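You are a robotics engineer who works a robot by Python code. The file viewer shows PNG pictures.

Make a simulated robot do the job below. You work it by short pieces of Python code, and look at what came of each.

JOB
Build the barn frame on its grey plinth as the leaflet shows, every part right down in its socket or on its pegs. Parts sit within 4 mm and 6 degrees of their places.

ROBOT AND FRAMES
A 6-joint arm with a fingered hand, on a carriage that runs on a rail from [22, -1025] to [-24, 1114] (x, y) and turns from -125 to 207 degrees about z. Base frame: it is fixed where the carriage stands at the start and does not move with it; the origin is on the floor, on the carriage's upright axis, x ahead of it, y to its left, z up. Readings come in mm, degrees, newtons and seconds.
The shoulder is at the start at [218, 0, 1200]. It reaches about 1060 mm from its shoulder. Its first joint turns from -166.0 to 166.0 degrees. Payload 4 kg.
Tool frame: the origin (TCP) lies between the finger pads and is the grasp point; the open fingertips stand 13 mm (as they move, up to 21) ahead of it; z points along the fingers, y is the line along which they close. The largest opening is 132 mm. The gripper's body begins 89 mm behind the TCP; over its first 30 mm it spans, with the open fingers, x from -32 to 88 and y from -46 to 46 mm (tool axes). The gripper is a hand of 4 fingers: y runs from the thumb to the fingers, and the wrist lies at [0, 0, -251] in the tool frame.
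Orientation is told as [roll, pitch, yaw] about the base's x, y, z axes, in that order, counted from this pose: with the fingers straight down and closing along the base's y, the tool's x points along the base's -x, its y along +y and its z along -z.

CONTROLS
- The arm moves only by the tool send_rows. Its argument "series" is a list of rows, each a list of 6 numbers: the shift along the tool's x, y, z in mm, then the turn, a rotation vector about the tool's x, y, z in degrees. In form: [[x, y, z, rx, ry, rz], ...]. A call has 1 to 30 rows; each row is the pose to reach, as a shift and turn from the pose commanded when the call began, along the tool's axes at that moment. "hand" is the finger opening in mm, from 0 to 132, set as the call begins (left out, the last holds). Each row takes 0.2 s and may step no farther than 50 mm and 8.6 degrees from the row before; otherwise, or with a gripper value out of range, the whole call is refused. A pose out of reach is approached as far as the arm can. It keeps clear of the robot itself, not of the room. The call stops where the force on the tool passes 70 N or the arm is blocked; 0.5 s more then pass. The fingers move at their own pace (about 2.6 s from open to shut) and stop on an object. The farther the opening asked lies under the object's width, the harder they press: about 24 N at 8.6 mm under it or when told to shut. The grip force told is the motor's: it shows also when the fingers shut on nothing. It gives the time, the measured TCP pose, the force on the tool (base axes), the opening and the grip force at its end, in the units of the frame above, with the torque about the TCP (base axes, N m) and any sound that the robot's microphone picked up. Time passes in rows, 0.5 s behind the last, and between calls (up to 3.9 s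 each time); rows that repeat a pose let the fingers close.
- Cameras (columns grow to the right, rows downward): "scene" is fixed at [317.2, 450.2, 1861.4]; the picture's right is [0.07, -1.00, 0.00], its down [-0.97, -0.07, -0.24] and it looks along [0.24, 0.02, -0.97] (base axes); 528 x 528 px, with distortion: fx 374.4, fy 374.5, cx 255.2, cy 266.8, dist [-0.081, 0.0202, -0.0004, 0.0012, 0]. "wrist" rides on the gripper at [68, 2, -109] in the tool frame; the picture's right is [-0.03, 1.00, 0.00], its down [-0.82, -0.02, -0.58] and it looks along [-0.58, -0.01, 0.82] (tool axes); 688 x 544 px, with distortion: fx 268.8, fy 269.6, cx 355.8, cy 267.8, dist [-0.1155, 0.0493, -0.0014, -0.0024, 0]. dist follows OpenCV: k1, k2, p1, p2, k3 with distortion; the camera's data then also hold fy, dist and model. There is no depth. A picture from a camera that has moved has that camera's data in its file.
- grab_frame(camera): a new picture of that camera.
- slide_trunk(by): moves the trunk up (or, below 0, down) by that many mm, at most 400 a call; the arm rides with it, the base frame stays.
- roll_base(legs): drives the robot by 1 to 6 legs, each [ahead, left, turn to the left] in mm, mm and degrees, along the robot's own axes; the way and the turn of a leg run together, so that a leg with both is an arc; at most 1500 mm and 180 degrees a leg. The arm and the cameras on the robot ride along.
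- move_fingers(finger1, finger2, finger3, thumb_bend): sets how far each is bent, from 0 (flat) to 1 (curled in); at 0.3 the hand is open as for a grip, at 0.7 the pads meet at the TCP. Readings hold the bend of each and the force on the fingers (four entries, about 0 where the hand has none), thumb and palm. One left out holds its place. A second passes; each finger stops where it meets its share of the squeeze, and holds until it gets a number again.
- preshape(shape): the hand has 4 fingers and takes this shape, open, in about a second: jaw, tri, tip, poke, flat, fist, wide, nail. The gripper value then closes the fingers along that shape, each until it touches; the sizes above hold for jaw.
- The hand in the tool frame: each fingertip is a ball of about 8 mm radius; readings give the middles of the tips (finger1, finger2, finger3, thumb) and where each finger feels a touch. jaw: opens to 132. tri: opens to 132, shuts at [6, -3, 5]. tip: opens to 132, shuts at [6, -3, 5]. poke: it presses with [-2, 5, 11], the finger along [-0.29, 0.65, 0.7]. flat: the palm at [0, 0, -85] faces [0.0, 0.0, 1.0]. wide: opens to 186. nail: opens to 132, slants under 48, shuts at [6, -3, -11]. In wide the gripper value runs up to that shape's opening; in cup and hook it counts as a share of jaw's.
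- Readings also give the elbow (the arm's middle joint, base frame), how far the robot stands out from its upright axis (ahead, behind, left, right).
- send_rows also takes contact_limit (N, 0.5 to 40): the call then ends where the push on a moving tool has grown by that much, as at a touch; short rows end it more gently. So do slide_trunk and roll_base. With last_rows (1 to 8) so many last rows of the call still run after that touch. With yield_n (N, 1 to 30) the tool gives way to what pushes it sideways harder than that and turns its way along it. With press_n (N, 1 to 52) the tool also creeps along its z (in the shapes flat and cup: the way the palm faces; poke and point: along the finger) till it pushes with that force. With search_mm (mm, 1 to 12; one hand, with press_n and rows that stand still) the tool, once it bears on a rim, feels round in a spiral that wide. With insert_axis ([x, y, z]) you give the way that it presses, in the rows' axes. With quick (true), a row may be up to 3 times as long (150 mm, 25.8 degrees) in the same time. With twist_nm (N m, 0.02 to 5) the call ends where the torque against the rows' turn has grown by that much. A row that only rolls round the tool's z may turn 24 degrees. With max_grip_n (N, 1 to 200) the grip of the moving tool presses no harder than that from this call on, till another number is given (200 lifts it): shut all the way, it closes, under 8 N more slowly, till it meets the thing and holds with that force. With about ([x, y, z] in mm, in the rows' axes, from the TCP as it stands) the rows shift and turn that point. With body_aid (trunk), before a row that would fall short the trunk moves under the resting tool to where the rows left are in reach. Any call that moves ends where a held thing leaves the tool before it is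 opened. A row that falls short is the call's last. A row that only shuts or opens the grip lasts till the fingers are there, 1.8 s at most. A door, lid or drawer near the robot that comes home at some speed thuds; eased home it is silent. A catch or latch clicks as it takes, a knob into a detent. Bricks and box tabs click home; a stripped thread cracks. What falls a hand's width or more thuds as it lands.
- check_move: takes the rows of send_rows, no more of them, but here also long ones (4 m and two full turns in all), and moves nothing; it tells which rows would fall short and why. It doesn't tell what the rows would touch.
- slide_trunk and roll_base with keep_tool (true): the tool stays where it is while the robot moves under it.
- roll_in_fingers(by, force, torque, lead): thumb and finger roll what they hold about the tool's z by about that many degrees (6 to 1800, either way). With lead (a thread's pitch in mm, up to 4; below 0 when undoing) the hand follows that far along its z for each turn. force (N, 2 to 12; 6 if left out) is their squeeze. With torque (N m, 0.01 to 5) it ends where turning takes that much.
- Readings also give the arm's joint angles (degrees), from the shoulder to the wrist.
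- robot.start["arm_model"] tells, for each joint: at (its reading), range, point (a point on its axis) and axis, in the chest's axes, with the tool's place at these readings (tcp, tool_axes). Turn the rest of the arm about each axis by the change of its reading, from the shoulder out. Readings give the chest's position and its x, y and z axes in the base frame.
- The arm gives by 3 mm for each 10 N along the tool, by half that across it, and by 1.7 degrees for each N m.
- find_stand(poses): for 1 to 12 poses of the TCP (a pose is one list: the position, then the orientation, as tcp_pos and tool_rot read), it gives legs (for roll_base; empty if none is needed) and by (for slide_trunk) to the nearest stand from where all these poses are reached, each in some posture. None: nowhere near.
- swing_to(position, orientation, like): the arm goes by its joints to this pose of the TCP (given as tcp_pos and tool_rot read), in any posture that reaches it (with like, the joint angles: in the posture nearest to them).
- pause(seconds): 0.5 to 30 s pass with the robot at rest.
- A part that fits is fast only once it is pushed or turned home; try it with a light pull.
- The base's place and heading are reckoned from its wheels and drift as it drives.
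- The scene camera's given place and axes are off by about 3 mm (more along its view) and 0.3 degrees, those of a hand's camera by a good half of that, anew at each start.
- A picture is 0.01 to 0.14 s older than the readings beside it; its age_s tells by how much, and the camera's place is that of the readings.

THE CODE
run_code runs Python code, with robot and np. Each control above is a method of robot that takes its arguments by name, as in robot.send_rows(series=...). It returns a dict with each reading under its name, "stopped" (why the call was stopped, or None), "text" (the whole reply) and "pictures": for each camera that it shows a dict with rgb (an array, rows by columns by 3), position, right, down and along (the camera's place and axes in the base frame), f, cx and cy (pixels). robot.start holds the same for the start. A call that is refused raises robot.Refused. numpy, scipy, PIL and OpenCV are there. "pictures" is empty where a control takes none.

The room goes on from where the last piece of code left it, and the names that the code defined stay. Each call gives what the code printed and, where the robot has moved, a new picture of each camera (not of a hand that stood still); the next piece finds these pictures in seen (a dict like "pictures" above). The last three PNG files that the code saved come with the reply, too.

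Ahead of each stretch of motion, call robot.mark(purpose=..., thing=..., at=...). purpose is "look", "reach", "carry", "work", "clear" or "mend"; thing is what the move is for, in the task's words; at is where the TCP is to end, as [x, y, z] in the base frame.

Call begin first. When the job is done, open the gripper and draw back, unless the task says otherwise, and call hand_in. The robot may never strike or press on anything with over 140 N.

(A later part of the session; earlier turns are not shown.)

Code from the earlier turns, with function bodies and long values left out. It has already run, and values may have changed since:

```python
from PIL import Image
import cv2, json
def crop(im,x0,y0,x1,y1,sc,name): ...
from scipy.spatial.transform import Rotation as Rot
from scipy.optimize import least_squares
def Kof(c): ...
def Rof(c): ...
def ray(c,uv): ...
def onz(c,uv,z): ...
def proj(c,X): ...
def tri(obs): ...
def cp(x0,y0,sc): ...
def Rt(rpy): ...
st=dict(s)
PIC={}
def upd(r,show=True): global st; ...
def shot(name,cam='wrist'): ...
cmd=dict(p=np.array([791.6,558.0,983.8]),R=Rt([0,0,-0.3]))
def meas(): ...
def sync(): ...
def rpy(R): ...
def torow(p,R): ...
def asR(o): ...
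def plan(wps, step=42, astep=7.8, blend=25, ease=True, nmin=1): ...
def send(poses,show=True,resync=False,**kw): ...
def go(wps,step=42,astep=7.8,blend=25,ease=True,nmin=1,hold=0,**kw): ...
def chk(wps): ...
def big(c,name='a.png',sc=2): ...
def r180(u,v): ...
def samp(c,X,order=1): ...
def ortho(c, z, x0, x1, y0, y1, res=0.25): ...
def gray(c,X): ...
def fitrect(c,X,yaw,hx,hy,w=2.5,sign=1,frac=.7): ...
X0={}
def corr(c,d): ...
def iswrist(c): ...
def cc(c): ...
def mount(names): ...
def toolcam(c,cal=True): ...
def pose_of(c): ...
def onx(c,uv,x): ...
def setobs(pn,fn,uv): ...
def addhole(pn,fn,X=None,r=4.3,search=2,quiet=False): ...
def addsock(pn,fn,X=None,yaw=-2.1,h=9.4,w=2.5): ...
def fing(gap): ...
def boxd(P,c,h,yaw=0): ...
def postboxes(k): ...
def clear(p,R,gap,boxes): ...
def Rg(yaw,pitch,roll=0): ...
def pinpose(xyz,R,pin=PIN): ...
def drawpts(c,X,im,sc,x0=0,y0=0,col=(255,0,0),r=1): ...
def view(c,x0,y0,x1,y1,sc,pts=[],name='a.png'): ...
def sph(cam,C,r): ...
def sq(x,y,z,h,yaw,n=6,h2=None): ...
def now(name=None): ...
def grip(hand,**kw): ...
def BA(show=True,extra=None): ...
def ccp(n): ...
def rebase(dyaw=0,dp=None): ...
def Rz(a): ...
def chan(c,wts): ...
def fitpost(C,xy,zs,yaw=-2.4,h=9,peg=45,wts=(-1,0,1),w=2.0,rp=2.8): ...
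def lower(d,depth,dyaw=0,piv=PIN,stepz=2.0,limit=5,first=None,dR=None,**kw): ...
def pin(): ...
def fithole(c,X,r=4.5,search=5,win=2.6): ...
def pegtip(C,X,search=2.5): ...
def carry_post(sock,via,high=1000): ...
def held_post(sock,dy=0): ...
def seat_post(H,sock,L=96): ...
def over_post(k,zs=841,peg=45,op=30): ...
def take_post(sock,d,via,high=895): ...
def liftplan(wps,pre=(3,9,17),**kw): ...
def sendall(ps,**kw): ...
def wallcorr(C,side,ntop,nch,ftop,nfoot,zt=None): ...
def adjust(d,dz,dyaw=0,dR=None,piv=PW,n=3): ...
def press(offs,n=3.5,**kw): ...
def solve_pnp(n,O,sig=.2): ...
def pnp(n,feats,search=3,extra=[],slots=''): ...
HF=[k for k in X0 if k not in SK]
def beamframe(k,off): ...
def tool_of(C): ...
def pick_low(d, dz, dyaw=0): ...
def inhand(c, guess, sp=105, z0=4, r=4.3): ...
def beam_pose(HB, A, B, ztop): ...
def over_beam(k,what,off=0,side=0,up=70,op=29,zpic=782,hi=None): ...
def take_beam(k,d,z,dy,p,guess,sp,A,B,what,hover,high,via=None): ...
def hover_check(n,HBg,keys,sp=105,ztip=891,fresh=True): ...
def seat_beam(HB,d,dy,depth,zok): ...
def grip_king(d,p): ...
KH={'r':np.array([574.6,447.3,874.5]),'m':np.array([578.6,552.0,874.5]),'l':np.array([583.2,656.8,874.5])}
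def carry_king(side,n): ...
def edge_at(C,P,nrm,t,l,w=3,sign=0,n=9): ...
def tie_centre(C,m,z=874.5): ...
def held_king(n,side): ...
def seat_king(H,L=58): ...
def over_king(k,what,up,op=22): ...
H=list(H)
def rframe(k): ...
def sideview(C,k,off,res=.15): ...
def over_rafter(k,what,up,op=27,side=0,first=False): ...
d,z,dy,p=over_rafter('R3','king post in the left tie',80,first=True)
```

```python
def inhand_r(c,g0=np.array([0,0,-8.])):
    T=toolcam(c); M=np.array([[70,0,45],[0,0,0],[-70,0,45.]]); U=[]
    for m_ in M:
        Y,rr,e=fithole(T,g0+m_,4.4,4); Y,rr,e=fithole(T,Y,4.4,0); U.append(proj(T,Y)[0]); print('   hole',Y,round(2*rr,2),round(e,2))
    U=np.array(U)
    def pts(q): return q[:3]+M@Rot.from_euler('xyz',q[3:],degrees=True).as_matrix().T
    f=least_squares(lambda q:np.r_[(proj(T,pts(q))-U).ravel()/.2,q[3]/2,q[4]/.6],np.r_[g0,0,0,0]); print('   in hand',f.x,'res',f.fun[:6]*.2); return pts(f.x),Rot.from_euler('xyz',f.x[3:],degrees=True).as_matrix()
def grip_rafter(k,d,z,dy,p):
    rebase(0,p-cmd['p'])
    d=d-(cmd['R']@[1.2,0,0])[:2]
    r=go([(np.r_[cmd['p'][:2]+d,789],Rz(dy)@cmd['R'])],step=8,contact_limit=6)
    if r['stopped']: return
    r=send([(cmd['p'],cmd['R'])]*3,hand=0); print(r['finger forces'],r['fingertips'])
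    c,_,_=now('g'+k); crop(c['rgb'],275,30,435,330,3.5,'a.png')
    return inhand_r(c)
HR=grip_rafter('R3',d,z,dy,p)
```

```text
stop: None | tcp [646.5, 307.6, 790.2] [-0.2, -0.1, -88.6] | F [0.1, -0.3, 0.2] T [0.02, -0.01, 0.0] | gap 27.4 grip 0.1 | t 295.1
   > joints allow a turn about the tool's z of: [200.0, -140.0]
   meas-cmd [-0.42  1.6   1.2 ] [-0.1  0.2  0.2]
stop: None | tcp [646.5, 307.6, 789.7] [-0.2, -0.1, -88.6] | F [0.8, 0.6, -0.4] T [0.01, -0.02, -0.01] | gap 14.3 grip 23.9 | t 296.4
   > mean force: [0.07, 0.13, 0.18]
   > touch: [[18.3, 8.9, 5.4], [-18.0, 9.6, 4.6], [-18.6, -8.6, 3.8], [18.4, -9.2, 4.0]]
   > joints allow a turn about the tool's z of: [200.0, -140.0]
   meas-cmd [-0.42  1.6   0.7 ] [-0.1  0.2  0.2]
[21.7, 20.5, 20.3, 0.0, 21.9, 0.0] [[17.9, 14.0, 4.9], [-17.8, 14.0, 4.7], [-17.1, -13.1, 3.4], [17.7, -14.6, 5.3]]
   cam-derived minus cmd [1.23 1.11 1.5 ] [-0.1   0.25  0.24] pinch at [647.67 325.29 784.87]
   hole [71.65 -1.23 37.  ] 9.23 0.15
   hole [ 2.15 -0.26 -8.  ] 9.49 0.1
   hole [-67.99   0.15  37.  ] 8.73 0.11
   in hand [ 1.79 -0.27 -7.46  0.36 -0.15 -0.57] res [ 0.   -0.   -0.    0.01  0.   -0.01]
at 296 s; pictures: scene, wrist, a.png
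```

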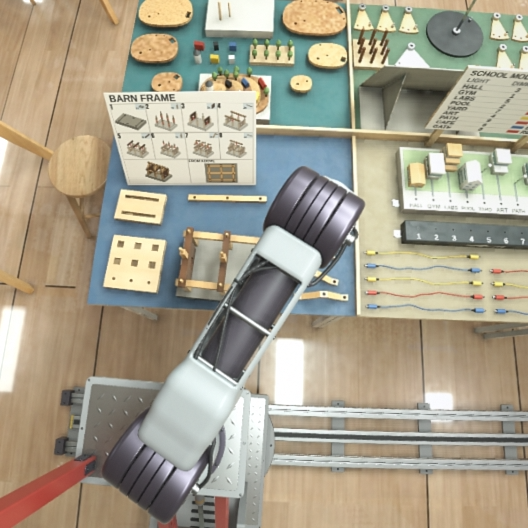

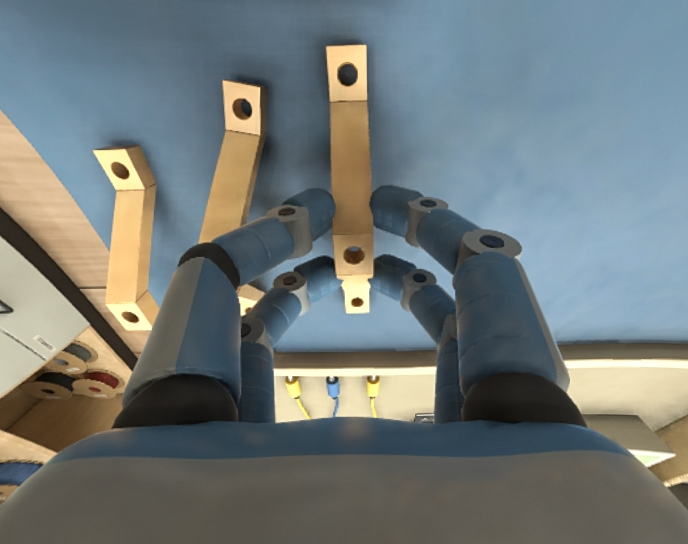

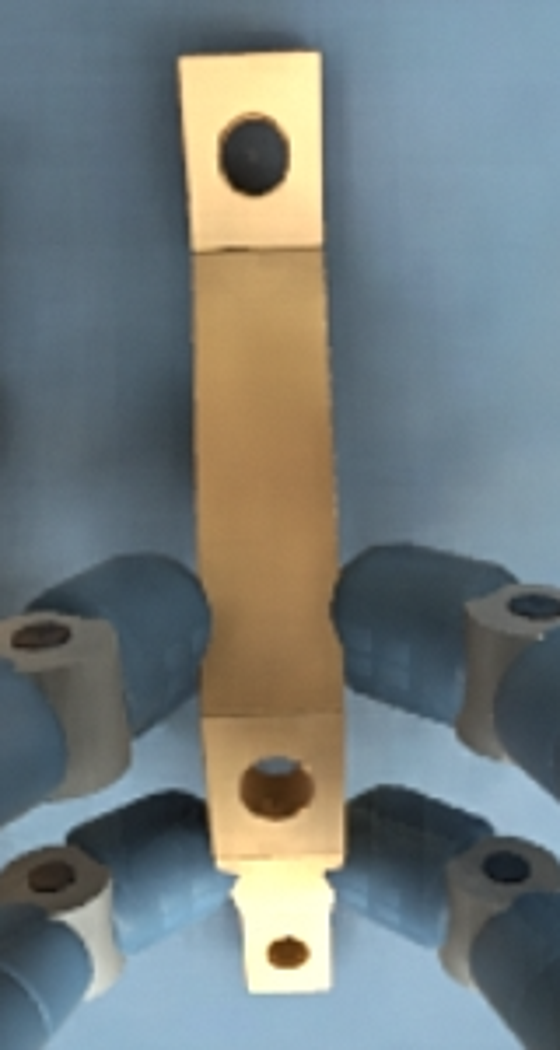

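```python
TYAW={'r':-2.05,'m':-2.2,'l':-2.0}
def carry_rafter(k,side,HR,hover=968):
    Hh,Rh=HR
    for x in 'lmr':
        if k+x in HF: HF.remove(k+x)
    Rb=Rt([0,0,TYAW[side]])@Rh.T; pt=np.r_[KH[side][:2],hover]-Rb@Hh[1]
    robot.mark(purpose='carry',thing='rafter onto its king post and pegs',at=list(map(float,pt-[0,0,36])))
    a=cmd['p']; ent=np.r_[572,385,985]
    mid=np.r_[a[0]*.7+572*.3,a[1]+10,935]
    wps=[(np.r_[a[:2],860],None),(mid,Rg(rpy(cmd['R'])[2]*.55,0)),(ent,Rb),(np.r_[pt[:2],985],Rb),(pt,Rb)]
    chk([(w_[0],w_[1] if w_[1] is not None else cmd['R']) for w_ in wps])
    r=sendall(liftplan(wps,blend=20)); print(r['finger forces'])
    return check_rafter('h'+k,side,Hh)
def check_rafter(n,side,Hh):
    c,_,_=now(n); C=pnp(n,HF); p,R=tool_of(C); Hw=p+Hh@R.T
    e=Rz(TYAW[side])[:,0]; tg=np.array([KH[side]-70*e,KH[side],KH[side]+70*e]); err=(tg-Hw)[:,:2]
    dy=np.degrees((err[2,1]-err[0,1])/140); print('   holes z',Hw[:,2],'need',err.ravel(),'yaw',round(dy,2),'tool',p,'cmd',cmd['p'])
    an=np.linspace(0,6.28,16,endpoint=False); cir=np.c_[np.cos(an),np.sin(an),0*an]
    u,v_=proj(C,Hw[0])[0].round().astype(int); view(c,u-30,v_-30,u+30,v_+30,12,[(C,[np.r_[tg[0,:2],891]]),(C,Hw[0]+4.6*cir)])
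    view(c,315,215,395,335,8,[(C,[np.r_[tg[1,:2],951],np.r_[tg[2,:2],891]]),(C,np.r_[Hw[1]+4.6*cir,Hw[2]+4.6*cir])],name='b.png')
    return err,dy,C
KH['l'][:2]=[583.3,657.0]; KH['m'][:2]=[578.9,552.5]; KH['r'][:2]=[574.7,447.3]
out=carry_rafter('R3','l',HR)
```

```text
every row is in reach
fingertips at the last pose, as now bent (base frame): [[567.0, 673.0, 956.0], [603.0, 672.0, 956.0], [602.0, 645.0, 957.0], [566.0, 645.0, 957.0]]
stop: None | tcp [584.9, 659.8, 961.8] [0.4, 0.2, -2.5] | F [0.1, 0.2, -1.0] T [-0.01, 0.0, 0.0] | gap 14.3 grip 23.6 | t 301.8
   > touch: [[17.6, 9.1, 5.2], [-18.2, 9.4, 4.6], [-18.1, -9.2, 3.9], [18.6, -9.1, 4.5]]
   > joints allow a turn about the tool's z of: [250.0, -90.0]
   meas-cmd [-0.19  2.56  1.26] [0.05 0.05 0.07]
[21.9, 20.5, 20.4, 0.0, 21.8, 0.0]
   cam-derived minus cmd [-1.64  2.    0.27] [0.15 0.07 0.07] pinch at [565.24 660.08 955.28]
   pnp ['L3m', 'L3r'] rms 0.15 max 0.25 [-0.51  0.07 -0.02 -0.01 -0.03  0.01]
   holes z [923.41 968.33 923.25] need [ 1.67 -1.44  1.62 -1.39  1.67 -1.54] yaw -0.04 tool [583.46 658.65 960.87] cmd [585.09 657.24 960.54]
at 302 s; pictures: scene, wrist, a.png, b.png
```

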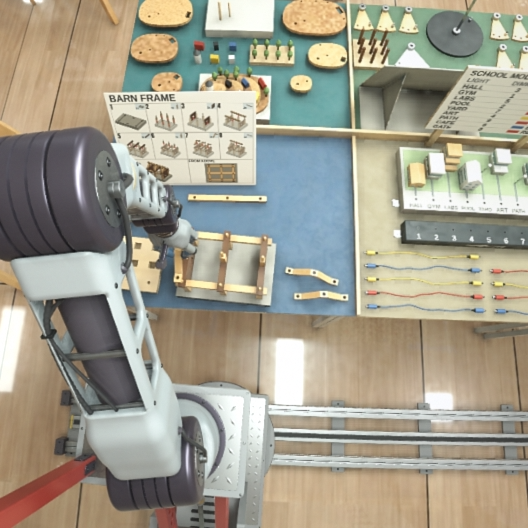

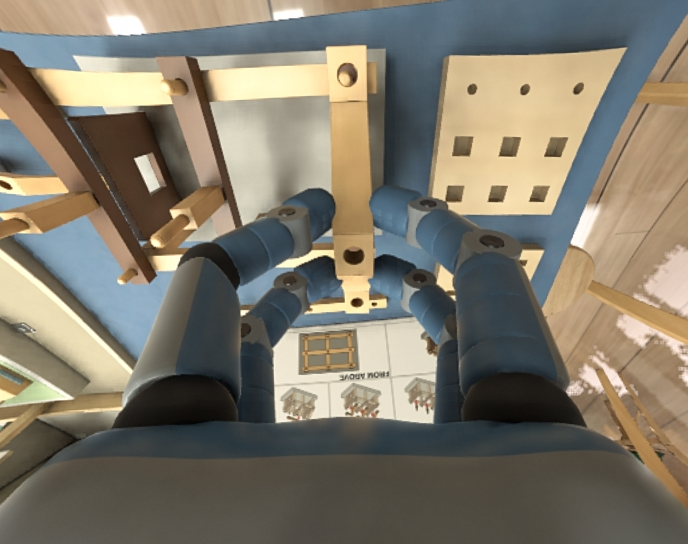

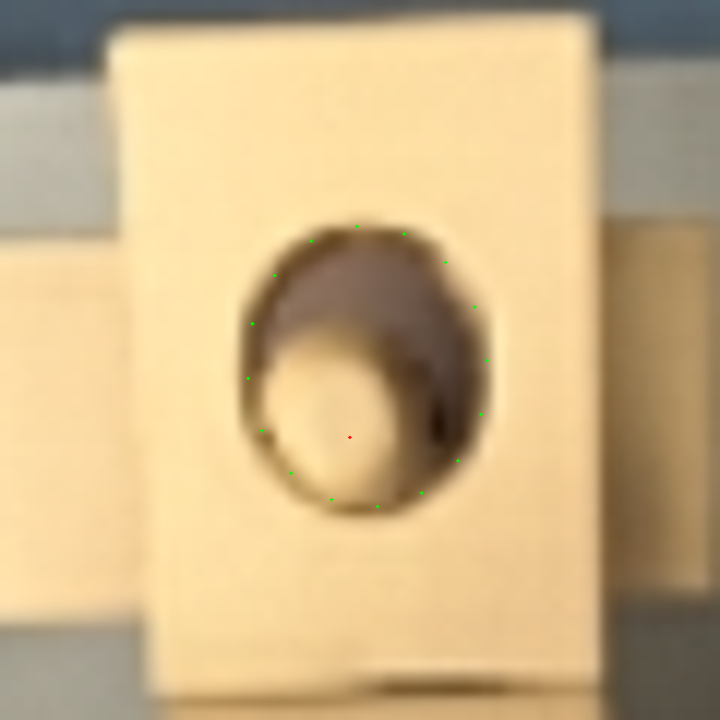

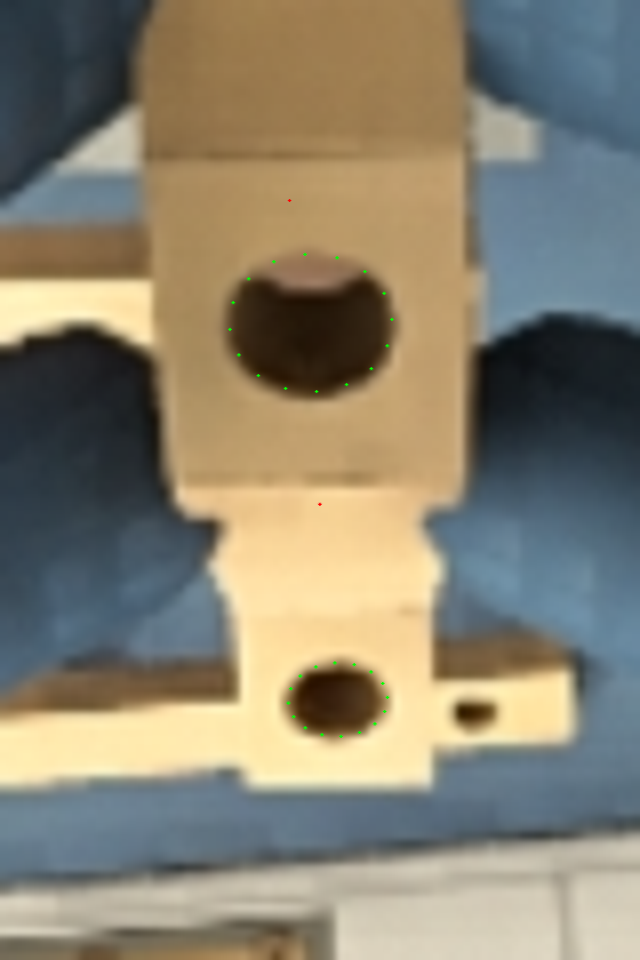

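```python
def seat_rafter(HR,d,dy,z0):
    PB=HR[0][1]; zz=(cmd['p']+cmd['R']@PB)[2]
    r=lower(d,z0-931.5+7,dy,piv=PB,first=0.7,stepz=1.8,limit=6)
    down=zz-(cmd['p']+cmd['R']@PB)[2]
    if r['stopped'] and z0-down<936:
        r=press([np.zeros(2)]*3,n=7); c,p,R=now('seat'); C=pnp('seat',HF); p,R=tool_of(C); print('   seated holes',(p+HR[0]@R.T).ravel()); big(c,'b.png',1.5); return True
    c,p,R=now('seat'); big(c,'b.png'); return False
ok=seat_rafter(HR,np.array([1.1,-1.3]),0,968.3)
```

```text
stop: stopped in row 24: the force on the tool changed by as much as was asked; the commanded pose now lies on the row's line, as far along as the tool got | tcp [585.2, 657.4, 925.6] [0.5, 0.2, -2.5] | F [0.8, -0.6, 2.5] T [-0.02, 0.04, 0.01] | gap 14.3 grip 23.9 | t 307.0
   > touch: [[17.5, 9.0, 4.3], [-18.0, 9.2, 4.2], [-18.4, -9.4, 3.7], [18.5, -8.9, 4.3]]
   > joints allow a turn about the tool's z of: [250.0, -90.0]
   > stopped in row 24: the force on the tool changed by as much as was asked; the commanded pose now lies on the row's line, as far along as the tool got
   went down 36.1 pivot z 931.9
stop: None | tcp [585.2, 657.6, 925.2] [0.5, 0.2, -2.5] | F [-0.2, 0.8, 6.1] T [-0.01, 0.02, 0.0] | gap 14.4 grip 23.8 | t 307.8
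   > mean force: [-0.02, 0.11, 4.04]
   > touch: [[17.2, 8.9, 4.6], [-18.2, 9.1, 3.7], [-17.9, -9.7, 3.9], [17.9, -8.5, 4.5]]
   > joints allow a turn about the tool's z of: [250.0, -90.0]
   went down 0.4
   cam-derived minus cmd [-0.65  2.08 -1.12] [0.22 0.02 0.02] pinch at [567.34 658.89 917.41]
   pnp ['L3l', 'L3m'] rms 0.07 max 0.11 [-0.28  0.43 -0.34 -0.03 -0.02  0.01]
   seated holes [513.99 660.01 885.97 583.94 657.41 930.98 653.91 655.13 885.99]
at 308 s; pictures: scene, wrist, b.png
```

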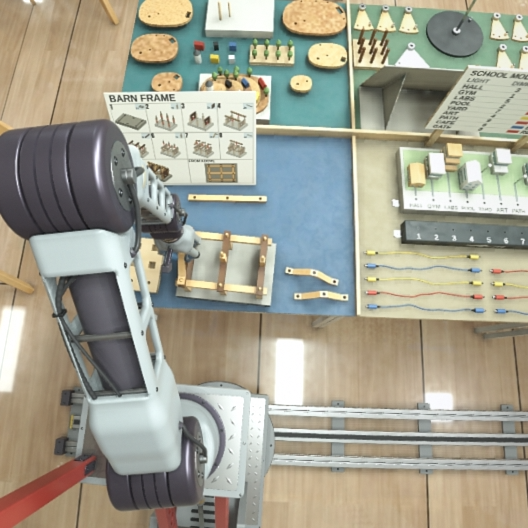

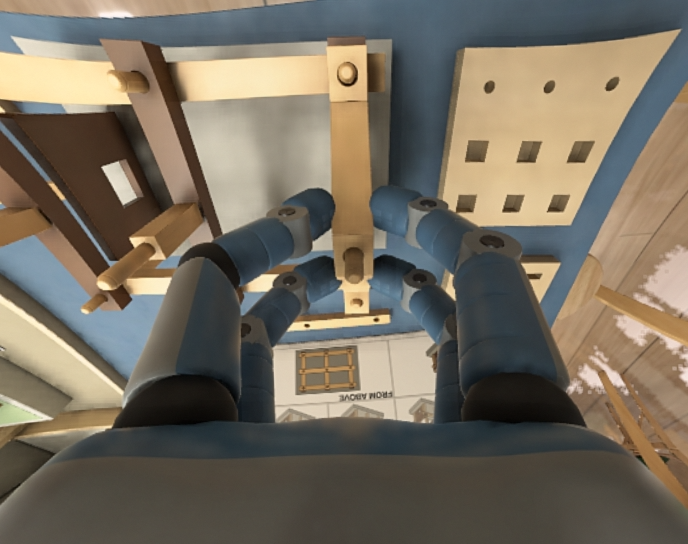

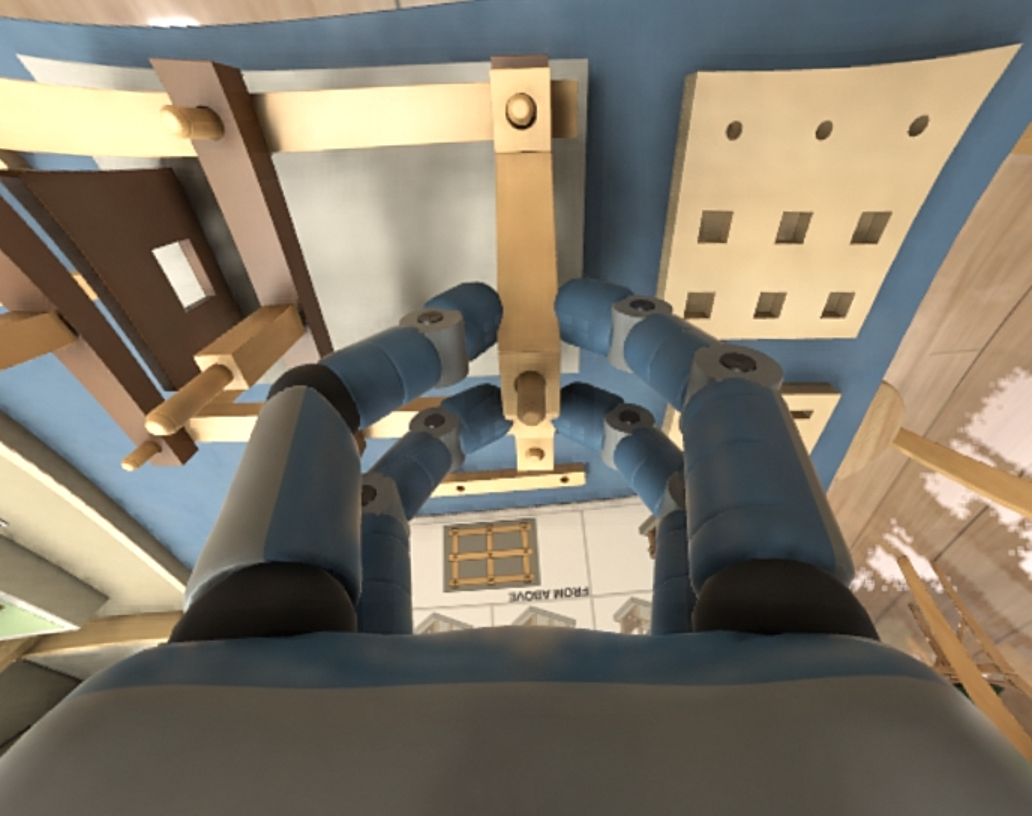

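```python
rebase(0,np.array([-0.5,1,-0.5]))
d,z,dy,p=over_rafter('R2','rafter on the left king post',64,side=1.5)
```

```text
tips [[18.0, 22.3, 4.4], [-18.0, 22.1, 4.4], [-18.0, -22.2, 4.9], [18.2, -22.0, 4.1]] ff [0.1, 0.1, 0.1, 0.0, 0.0, 0.1]
stop: None | tcp [579.6, 296.6, 819.0] [-0.2, 0.1, -100.3] | F [0.3, -0.1, -1.0] T [-0.02, 0.01, -0.02] | gap 27.3 grip 0.0 | t 313.8
   > joints allow a turn about the tool's z of: [190.0, -150.0]
   meas-cmd [-0.63  2.36 -3.  ] [0.13 0.18 0.34]
   cam-derived minus cmd [-0.18  2.3  -3.16] [0.25 0.18 0.31] pinch at [583.3  314.47 813.31]
   pnp ['R2l', 'R2r', 'R1l', 'R1r', 'R2m'] rms 0.08 max 0.16 [ 0.22  1.16  1.09 -0.13  0.02 -0.  ]
   tool [579.95 294.7  818.77] [  -0.21    0.08 -100.31] aim [580.23 294.24] -100.63542537508977 [[18.0, 22.3, 4.4], [-18.0, 22.1, 4.4], [-18.2, -20.7, 4.8], [18.2, -22.0, 4.1]]
at 314 s; pictures: scene, wrist
```

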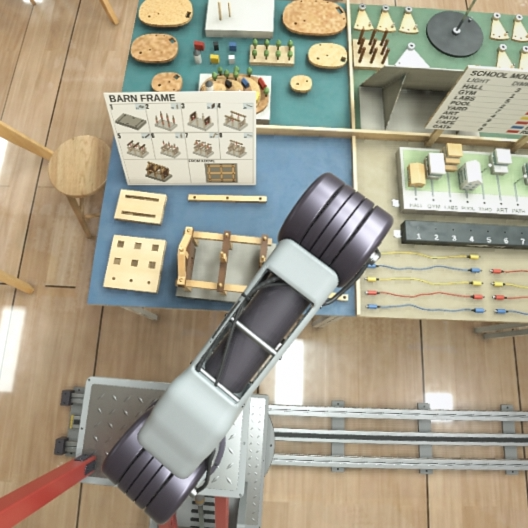

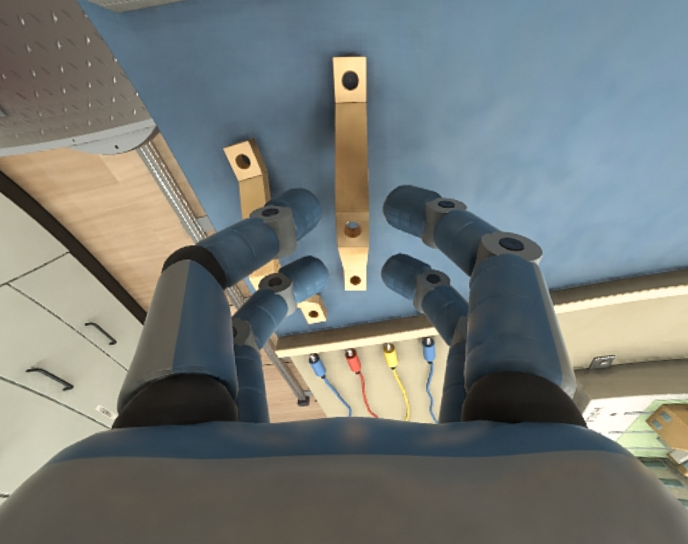

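```python
HR=grip_rafter('R2',d+[0,0.6],z,dy,p)
if HR is not None and min(st['finger forces'][i] for i in (0,1,2,4))>5 and abs(HR[0][1,2]+8)<3 and abs(HR[0][1,0]-1)<3:
    out=carry_rafter('R2','m',HR)
```

```text
stop: None | tcp [581.1, 293.2, 789.9] [-0.1, 0.0, -100.8] | F [-0.5, 0.3, -0.4] T [-0.03, 0.01, -0.01] | gap 27.3 grip 0.2 | t 315.5
   > joints allow a turn about the tool's z of: [190.0, -150.0]
   meas-cmd [ 1.09 -0.46  0.9 ] [0.02 0.1  0.16]
stop: None | tcp [580.9, 293.4, 789.8] [-0.1, 0.0, -100.8] | F [-0.1, -0.4, 0.0] T [0.01, 0.0, 0.02] | gap 14.2 grip 23.9 | t 317.0
   > mean force: [-0.04, -0.02, 0.29]
   > touch: [[18.6, 10.1, 3.6], [-18.4, 8.6, 4.8], [-18.9, -9.1, 3.9], [17.4, -7.9, 3.8]]
   > joints allow a turn about the tool's z of: [190.0, -150.0]
   meas-cmd [ 0.89 -0.26  0.8 ] [0.02 0.1  0.16]
[21.5, 21.8, 21.1, 0.0, 22.2, 0.0] [[18.2, 15.1, 5.4], [-18.2, 14.4, 4.7], [-18.3, -14.4, 3.6], [17.7, -13.1, 3.3]]
   cam-derived minus cmd [1.82 1.83 0.76] [0.21 0.06 0.15] pinch at [585.24 313.38 784.22]
   hole [71.38  1.36 37.  ] 9.37 0.06
   hole [ 1.83  0.18 -8.  ] 9.61 0.09
   hole [-69.03  -2.36  37.  ] 9.15 0.1
   in hand [ 1.77  0.18 -7.92  0.84 -0.46  1.51] res [ 0.   -0.   -0.    0.02  0.   -0.02]
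every row is in reach
fingertips at the last pose, as now bent (base frame): [[564.0, 568.0, 957.0], [600.0, 566.0, 957.0], [599.0, 538.0, 957.0], [563.0, 540.0, 958.0]]
stop: None | tcp [582.5, 552.4, 962.7] [1.0, 0.4, -0.5] | F [0.4, -0.5, -1.0] T [0.0, -0.01, 0.01] | gap 14.3 grip 24.2 | t 322.1
   > touch: [[17.2, 9.8, 3.6], [-18.1, 9.3, 5.8], [-19.7, -8.9, 3.9], [18.3, -8.3, 4.8]]
   > joints allow a turn about the tool's z of: [270.0, -70.0]
   meas-cmd [ 1.89 -0.02  2.64] [ 0.15 -0.04  0.18]
[21.4, 21.8, 21.4, 0.1, 21.8, 0.1]
   cam-derived minus cmd [ 0.64 -0.94  3.55] [ 0.15 -0.06  0.22] pinch at [563.02 551.73 958.14]
   pnp ['R1l', 'R1m'] rms 0.03 max 0.04 [ 0.23 -0.27  0.04  0.    0.01  0.03]
   holes z [926.3  971.36 926.42] need [-0.48  0.81 -0.44  0.7  -0.49  0.33] yaw -0.2 tool [581.06 551.75 963.43] cmd [580.61 552.42 960.06]
at 322 s; pictures: scene, wrist, a.png, b.png
```

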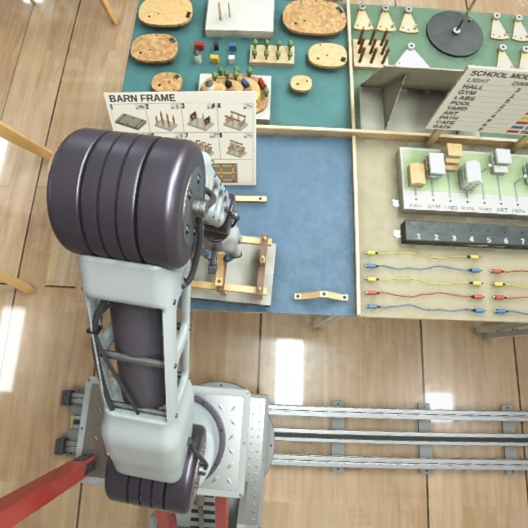

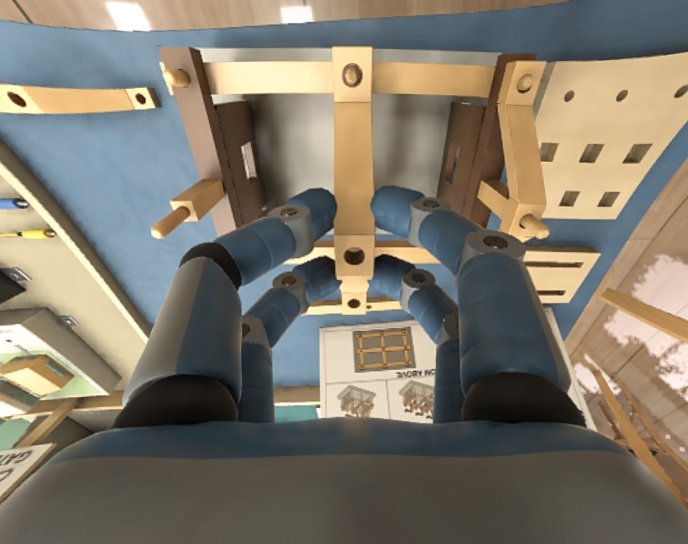

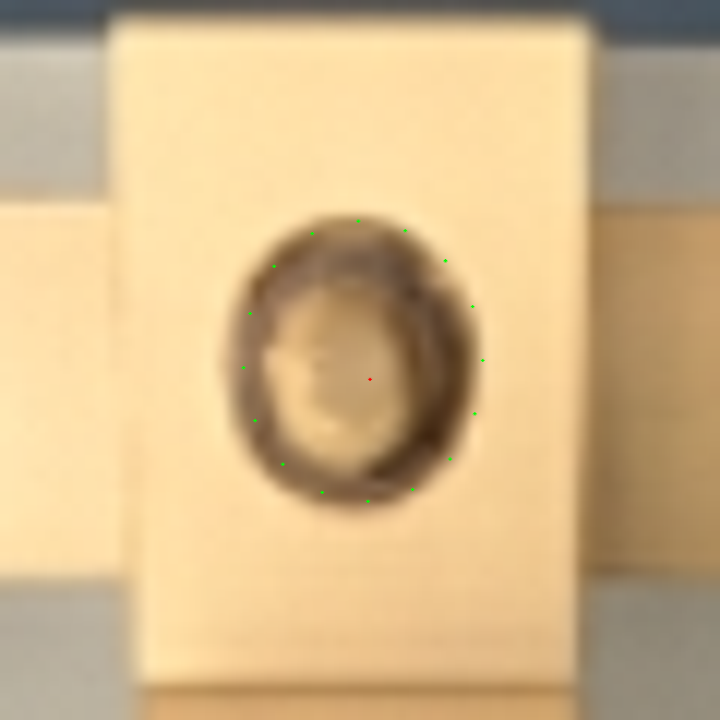

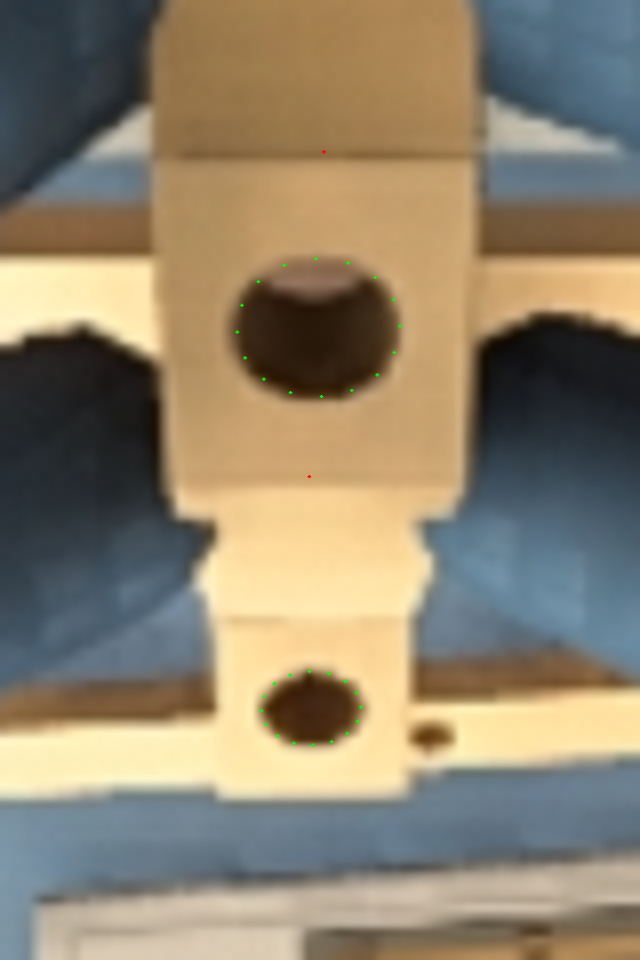

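```python
ok=seat_rafter(HR,np.array([-0.3,0.3]),-0.1,971.3)
if ok:
    rebase(0,np.array([0.5,-0.5,0]))
    d,z,dy,p=over_rafter('R1','rafter on the middle king post',64)
```

```text
stop: stopped in row 24: the force on the tool changed by as much as was asked; the commanded pose now lies on the row's line, as far along as the tool got | tcp [580.0, 552.3, 925.0] [1.1, 0.5, -0.5] | F [-0.3, 0.0, 2.1] T [0.0, 0.06, 0.01] | gap 14.3 grip 24.0 | t 327.4
   > touch: [[19.5, 9.0, 3.9], [-17.5, 9.2, 5.2], [-18.7, -9.2, 3.4], [17.6, -7.6, 5.2]]
   > joints allow a turn about the tool's z of: [270.0, -70.0]
   > stopped in row 24: the force on the tool changed by as much as was asked; the commanded pose now lies on the row's line, as far along as the tool got
   went down 35.8 pivot z 932.2
stop: None | tcp [580.1, 552.3, 924.8] [1.1, 0.5, -0.5] | F [-0.5, 0.0, 6.1] T [0.02, 0.07, -0.03] | gap 14.3 grip 23.5 | t 328.2
   > mean force: [0.08, -0.07, 3.99]
   > touch: [[19.2, 10.4, 4.3], [-18.1, 9.2, 5.4], [-18.7, -9.7, 4.3], [17.2, -8.3, 5.4]]
   > joints allow a turn about the tool's z of: [270.0, -70.0]
   went down 0.2
   cam-derived minus cmd [-0.02 -0.18 -0.72] [0.24 0.08 0.13] pinch at [562.04 552.85 917.92]
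   pnp ['L3m', 'R1l'] rms 0.09 max 0.15 [-0.13  1.    0.17 -0.02  0.01 -0.08]
   seated holes [509.56 555.15 886.82 579.55 552.43 931.75 649.47 550.03 886.68]
   tips [[17.9, 21.7, 4.4], [-17.8, 22.0, 5.3], [-18.3, -22.4, 6.5], [17.9, -21.5, 4.7]] ff [0.0, 0.1, 0.0, 0.0, 0.0, 0.1]
stop: None | tcp [518.9, 264.3, 821.0] [0.0, 0.3, -87.8] | F [-0.1, 0.8, -1.4] T [-0.03, 0.0, 0.01] | gap 27.1 grip 0.0 | t 334.2
   > joints allow a turn about the tool's z of: [220.0, -130.0]
   meas-cmd [ 1.6  -0.33 -1.  ] [ 0.3   0.01 -0.03]
   cam-derived minus cmd [ 1.99 -0.09 -1.93] [0.18 0.09 0.09] pinch at [518.55 282.74 814.53]
   pnp ['R1l', 'R1r', 'R1m'] rms 0.06 max 0.1 [-1.23  1.97  0.25 -0.02 -0.   -0.01]
   tool [518.09 262.73 821.03] [ -0.09   0.17 -87.68] aim [517.3  264.63] -87.77338646371659 [[18.0, 21.8, 5.6], [-17.8, 22.0, 5.3], [-18.3, -22.4, 6.5], [17.9, -21.5, 4.7]]
at 334 s; pictures: scene, wrist, b.png
```

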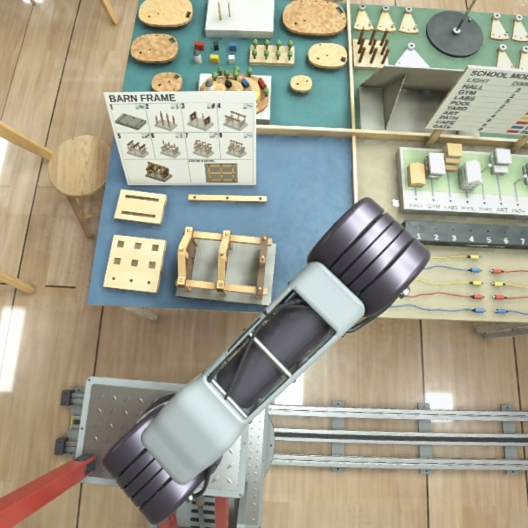

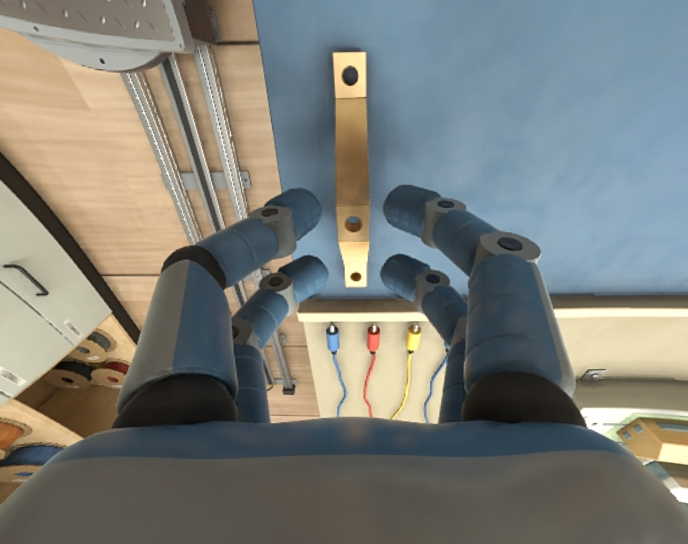

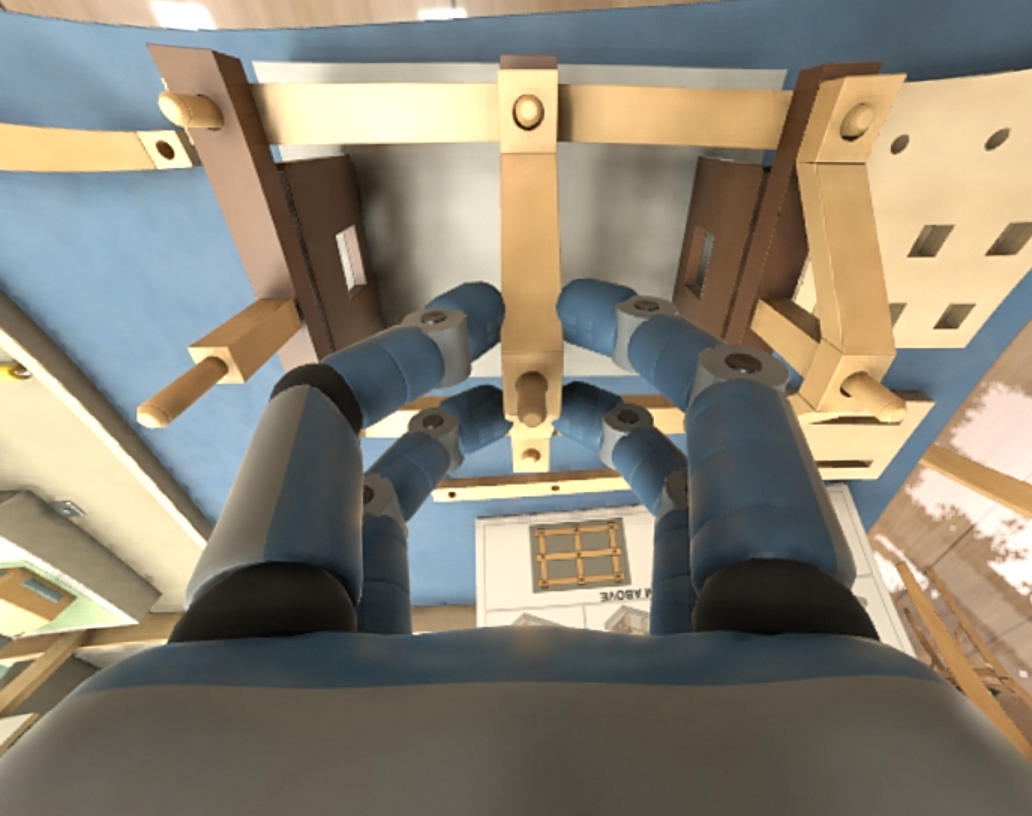

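```python
HR=grip_rafter('R1',d+[0,0.3],z,dy,p)
if HR is not None and min(st['finger forces'][i] for i in (0,1,2,4))>5 and abs(HR[0][1,2]+8)<3 and abs(HR[0][1,0]-1)<3:
    out=carry_rafter('R1','r',HR)
```

```text
stop: None | tcp [517.0, 264.6, 787.9] [0.0, 0.1, -87.6] | F [-0.1, 0.4, 0.0] T [-0.01, -0.01, 0.0] | gap 27.1 grip 0.1 | t 336.1
   > joints allow a turn about the tool's z of: [220.0, -130.0]
   meas-cmd [-0.35  0.87 -1.1 ] [0.1  0.   0.26]
stop: None | tcp [517.0, 264.7, 788.1] [0.0, 0.1, -87.6] | F [-0.2, -0.3, 0.8] T [0.01, 0.0, 0.05] | gap 14.1 grip 24.0 | t 337.4
   > mean force: [-0.07, 0.24, 0.13]
   > touch: [[17.9, 9.0, 4.5], [-17.4, 10.1, 4.6], [-17.9, -7.9, 5.1], [19.1, -9.3, 4.6]]
   > joints allow a turn about the tool's z of: [220.0, -130.0]
   meas-cmd [-0.35  0.97 -0.9 ] [0.1  0.   0.26]
[22.5, 21.2, 21.2, 0.0, 22.5, 0.1] [[18.2, 14.3, 4.4], [-17.9, 15.1, 4.0], [-17.8, -12.6, 4.8], [18.1, -12.3, 4.0]]
   cam-derived minus cmd [ 1.65  3.22 -1.98] [ 0.13 -0.01  0.28] pinch at [518.23 285.15 781.47]
   hole [70.26 -1.06 37.  ] 9.58 0.09
   hole [-0.96  0.28 -8.  ] 9.66 0.43
   hole [-72.7    1.09  37.  ] 9.34 0.13
   in hand [  0.66   0.32 -10.42   0.37  -0.52  -0.87] res [ 0.   -0.   -0.    0.02  0.   -0.03]
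every row is in reach
fingertips at the last pose, as now bent (base frame): [[558.0, 464.0, 951.0], [594.0, 463.0, 952.0], [593.0, 435.0, 951.0], [557.0, 437.0, 951.0]]
stop: None | tcp [576.2, 450.1, 955.0] [0.6, 0.8, -2.9] | F [0.7, 0.2, -0.5] T [0.02, 0.03, 0.02] | gap 14.2 grip 24.0 | t 341.8
   > touch: [[17.9, 9.8, 5.0], [-17.6, 10.4, 3.4], [-17.9, -8.3, 4.7], [19.2, -8.1, 3.8]]
   > joints allow a turn about the tool's z of: [280.0, -60.0]
   meas-cmd [ 0.95  3.08 -2.57] [0.26 0.26 0.02]
[22.7, 20.8, 21.0, 0.0, 22.6, 0.0]
   cam-derived minus cmd [ 0.9   1.78 -1.94] [0.13 0.1  0.13] pinch at [557.91 449.73 950.23]
pnp: no features
   holes z [921.19 966.06 920.94] need [-0.84 -1.69 -0.92 -1.76 -0.85 -2.01] yaw -0.13 tool [576.15 448.79 955.63] cmd [575.25 447.02 957.57]
at 342 s; pictures: scene, wrist, a.png, b.png
```

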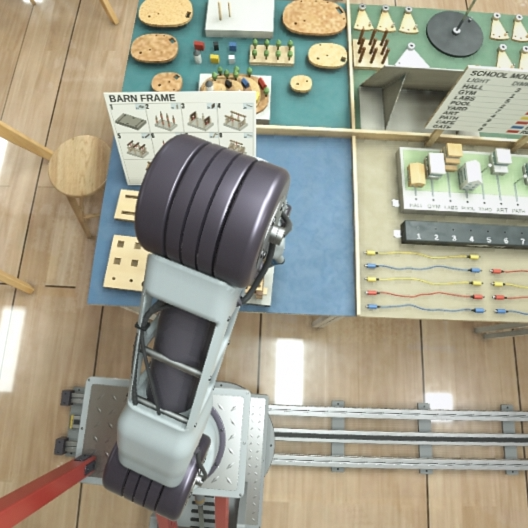

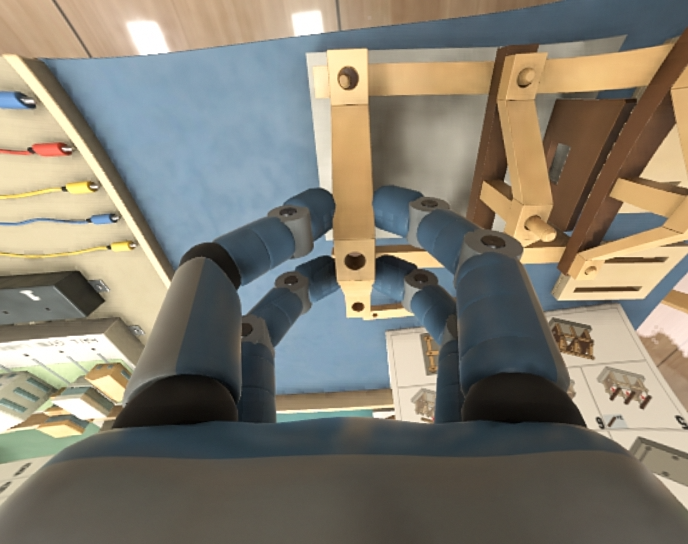

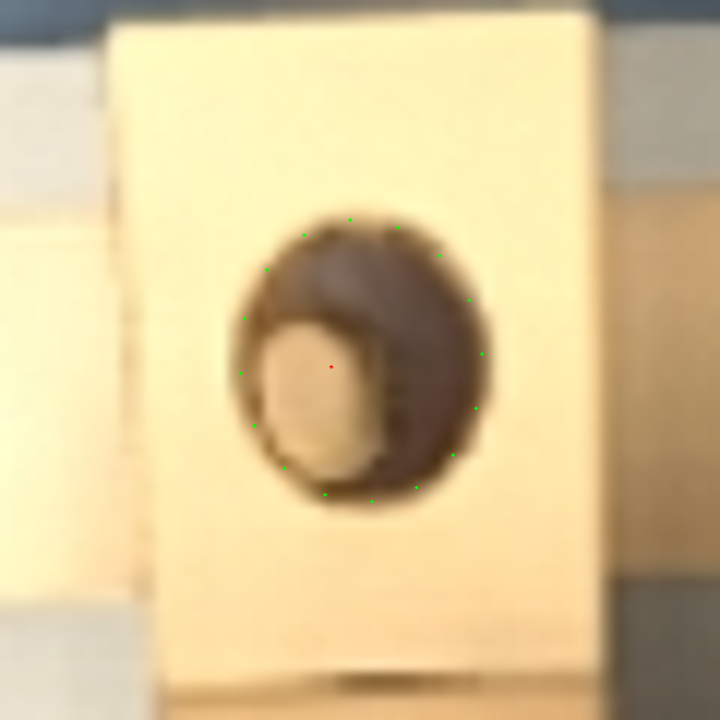

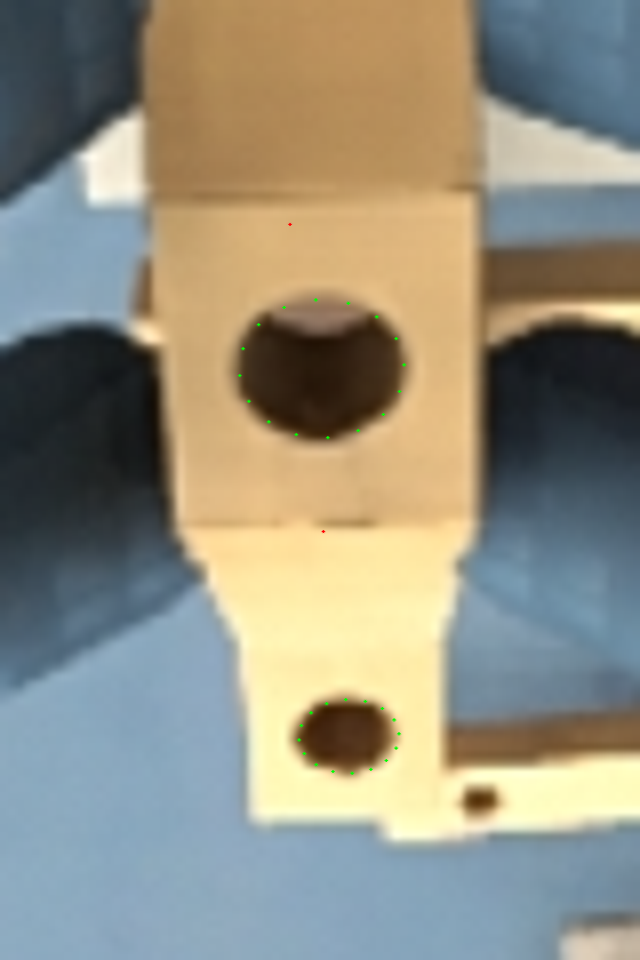

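```python
ok=seat_rafter(HR,np.array([0.4,-1.9]),-0.1,966.5)
```

```text
stop: stopped in row 23: the force on the tool changed by as much as was asked; the commanded pose now lies on the row's line, as far along as the tool got | tcp [576.3, 446.9, 921.3] [0.6, 0.7, -2.9] | F [-0.6, 1.6, 2.3] T [-0.05, -0.03, 0.03] | gap 14.3 grip 23.8 | t 346.9
   > touch: [[18.1, 10.3, 4.3], [-17.7, 9.8, 4.2], [-18.3, -8.7, 5.8], [19.4, -7.8, 4.1]]
   > joints allow a turn about the tool's z of: [280.0, -60.0]
   > stopped in row 23: the force on the tool changed by as much as was asked; the commanded pose now lies on the row's line, as far along as the tool got
   went down 36.1 pivot z 931.9
stop: None | tcp [576.4, 446.9, 921.0] [0.5, 0.7, -2.9] | F [-0.4, 1.1, 6.1] T [-0.02, 0.03, -0.02] | gap 14.3 grip 24.1 | t 347.7
   > mean force: [0.14, 0.34, 4.57]
   > touch: [[18.3, 9.7, 5.6], [-17.8, 10.2, 3.7], [-18.0, -7.8, 5.2], [19.0, -8.6, 3.7]]
   > joints allow a turn about the tool's z of: [280.0, -60.0]
   went down 0.3
   cam-derived minus cmd [0.43 1.83 0.17] [0.21 0.08 0.12] pinch at [557.84 447.92 915.94]
   pnp ['L3r'] rms 0.06 max 0.08 [-0.1  -0.28  0.07  0.02 -0.01  0.  ]
   seated holes [505.28 449.73 886.66 575.31 447.09 931.53 645.19 444.77 886.4 ]
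at 348 s; pictures: scene, wrist, b.png
```

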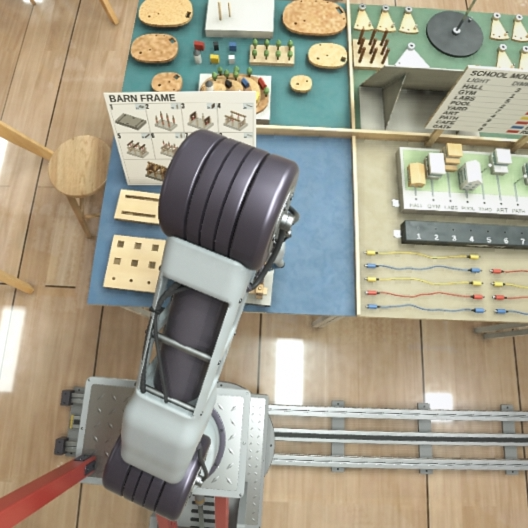

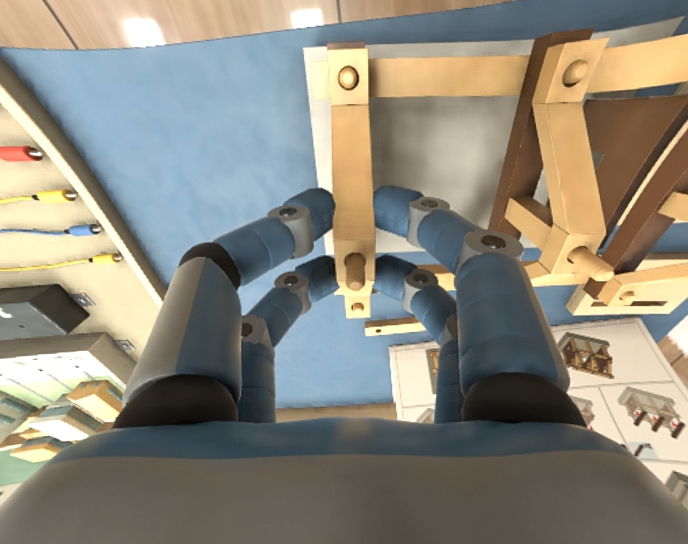

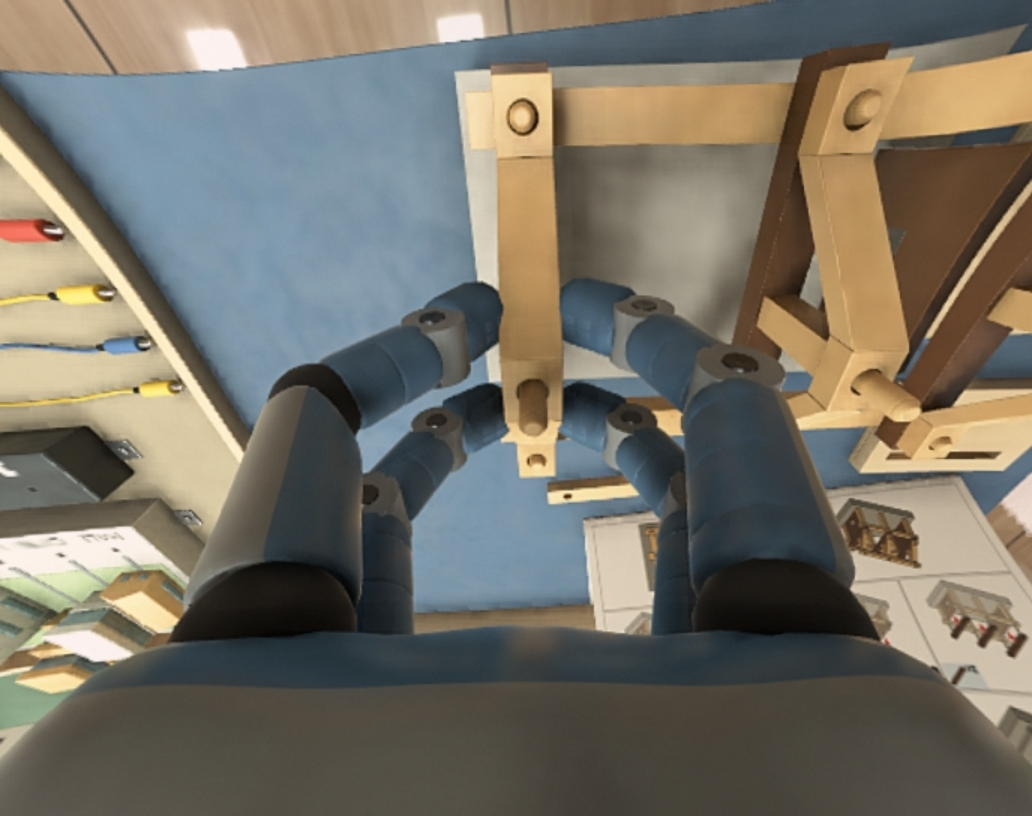

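```python
rebase(0,np.array([0.5,1.2,0]))
d,z,dy,p=over_beam('L3',('rafter on the right king post','ridge beam'),off=32,up=66,op=28,zpic=786,hi=960)
```

```text
tips [[17.9, 21.9, 5.9], [-17.6, 23.4, 5.3], [-18.5, -22.0, 4.8], [18.3, -21.1, 4.7]] ff [0.0, 0.0, 0.1, 0.0, 0.1, 0.0]
stop: None | tcp [816.3, 600.9, 784.1] [-0.1, -0.1, -87.5] | F [0.8, -0.7, 0.2] T [0.04, -0.01, 0.0] | gap 28.7 grip 0.1 | t 353.9
   > joints allow a turn about the tool's z of: [170.0, -170.0]
   meas-cmd [ 1.09 -1.81 -1.9 ] [-0.1   0.1   0.32]
   cam-derived minus cmd [ 0.1  -0.98 -1.61] [-0.09  0.13  0.29] pinch at [814.51 619.9  778.76]
   pnp ['L3l', 'L3m', 'L3r'] rms 0.08 max 0.13 [ 0.01  0.96  1.93 -0.06  0.03 -0.04]
   tool [815.41 599.72 783.44] [ -0.13  -0.14 -87.48] aim [815.21 602.71] -87.81527200197573
at 354 s; pictures: scene, wrist
```

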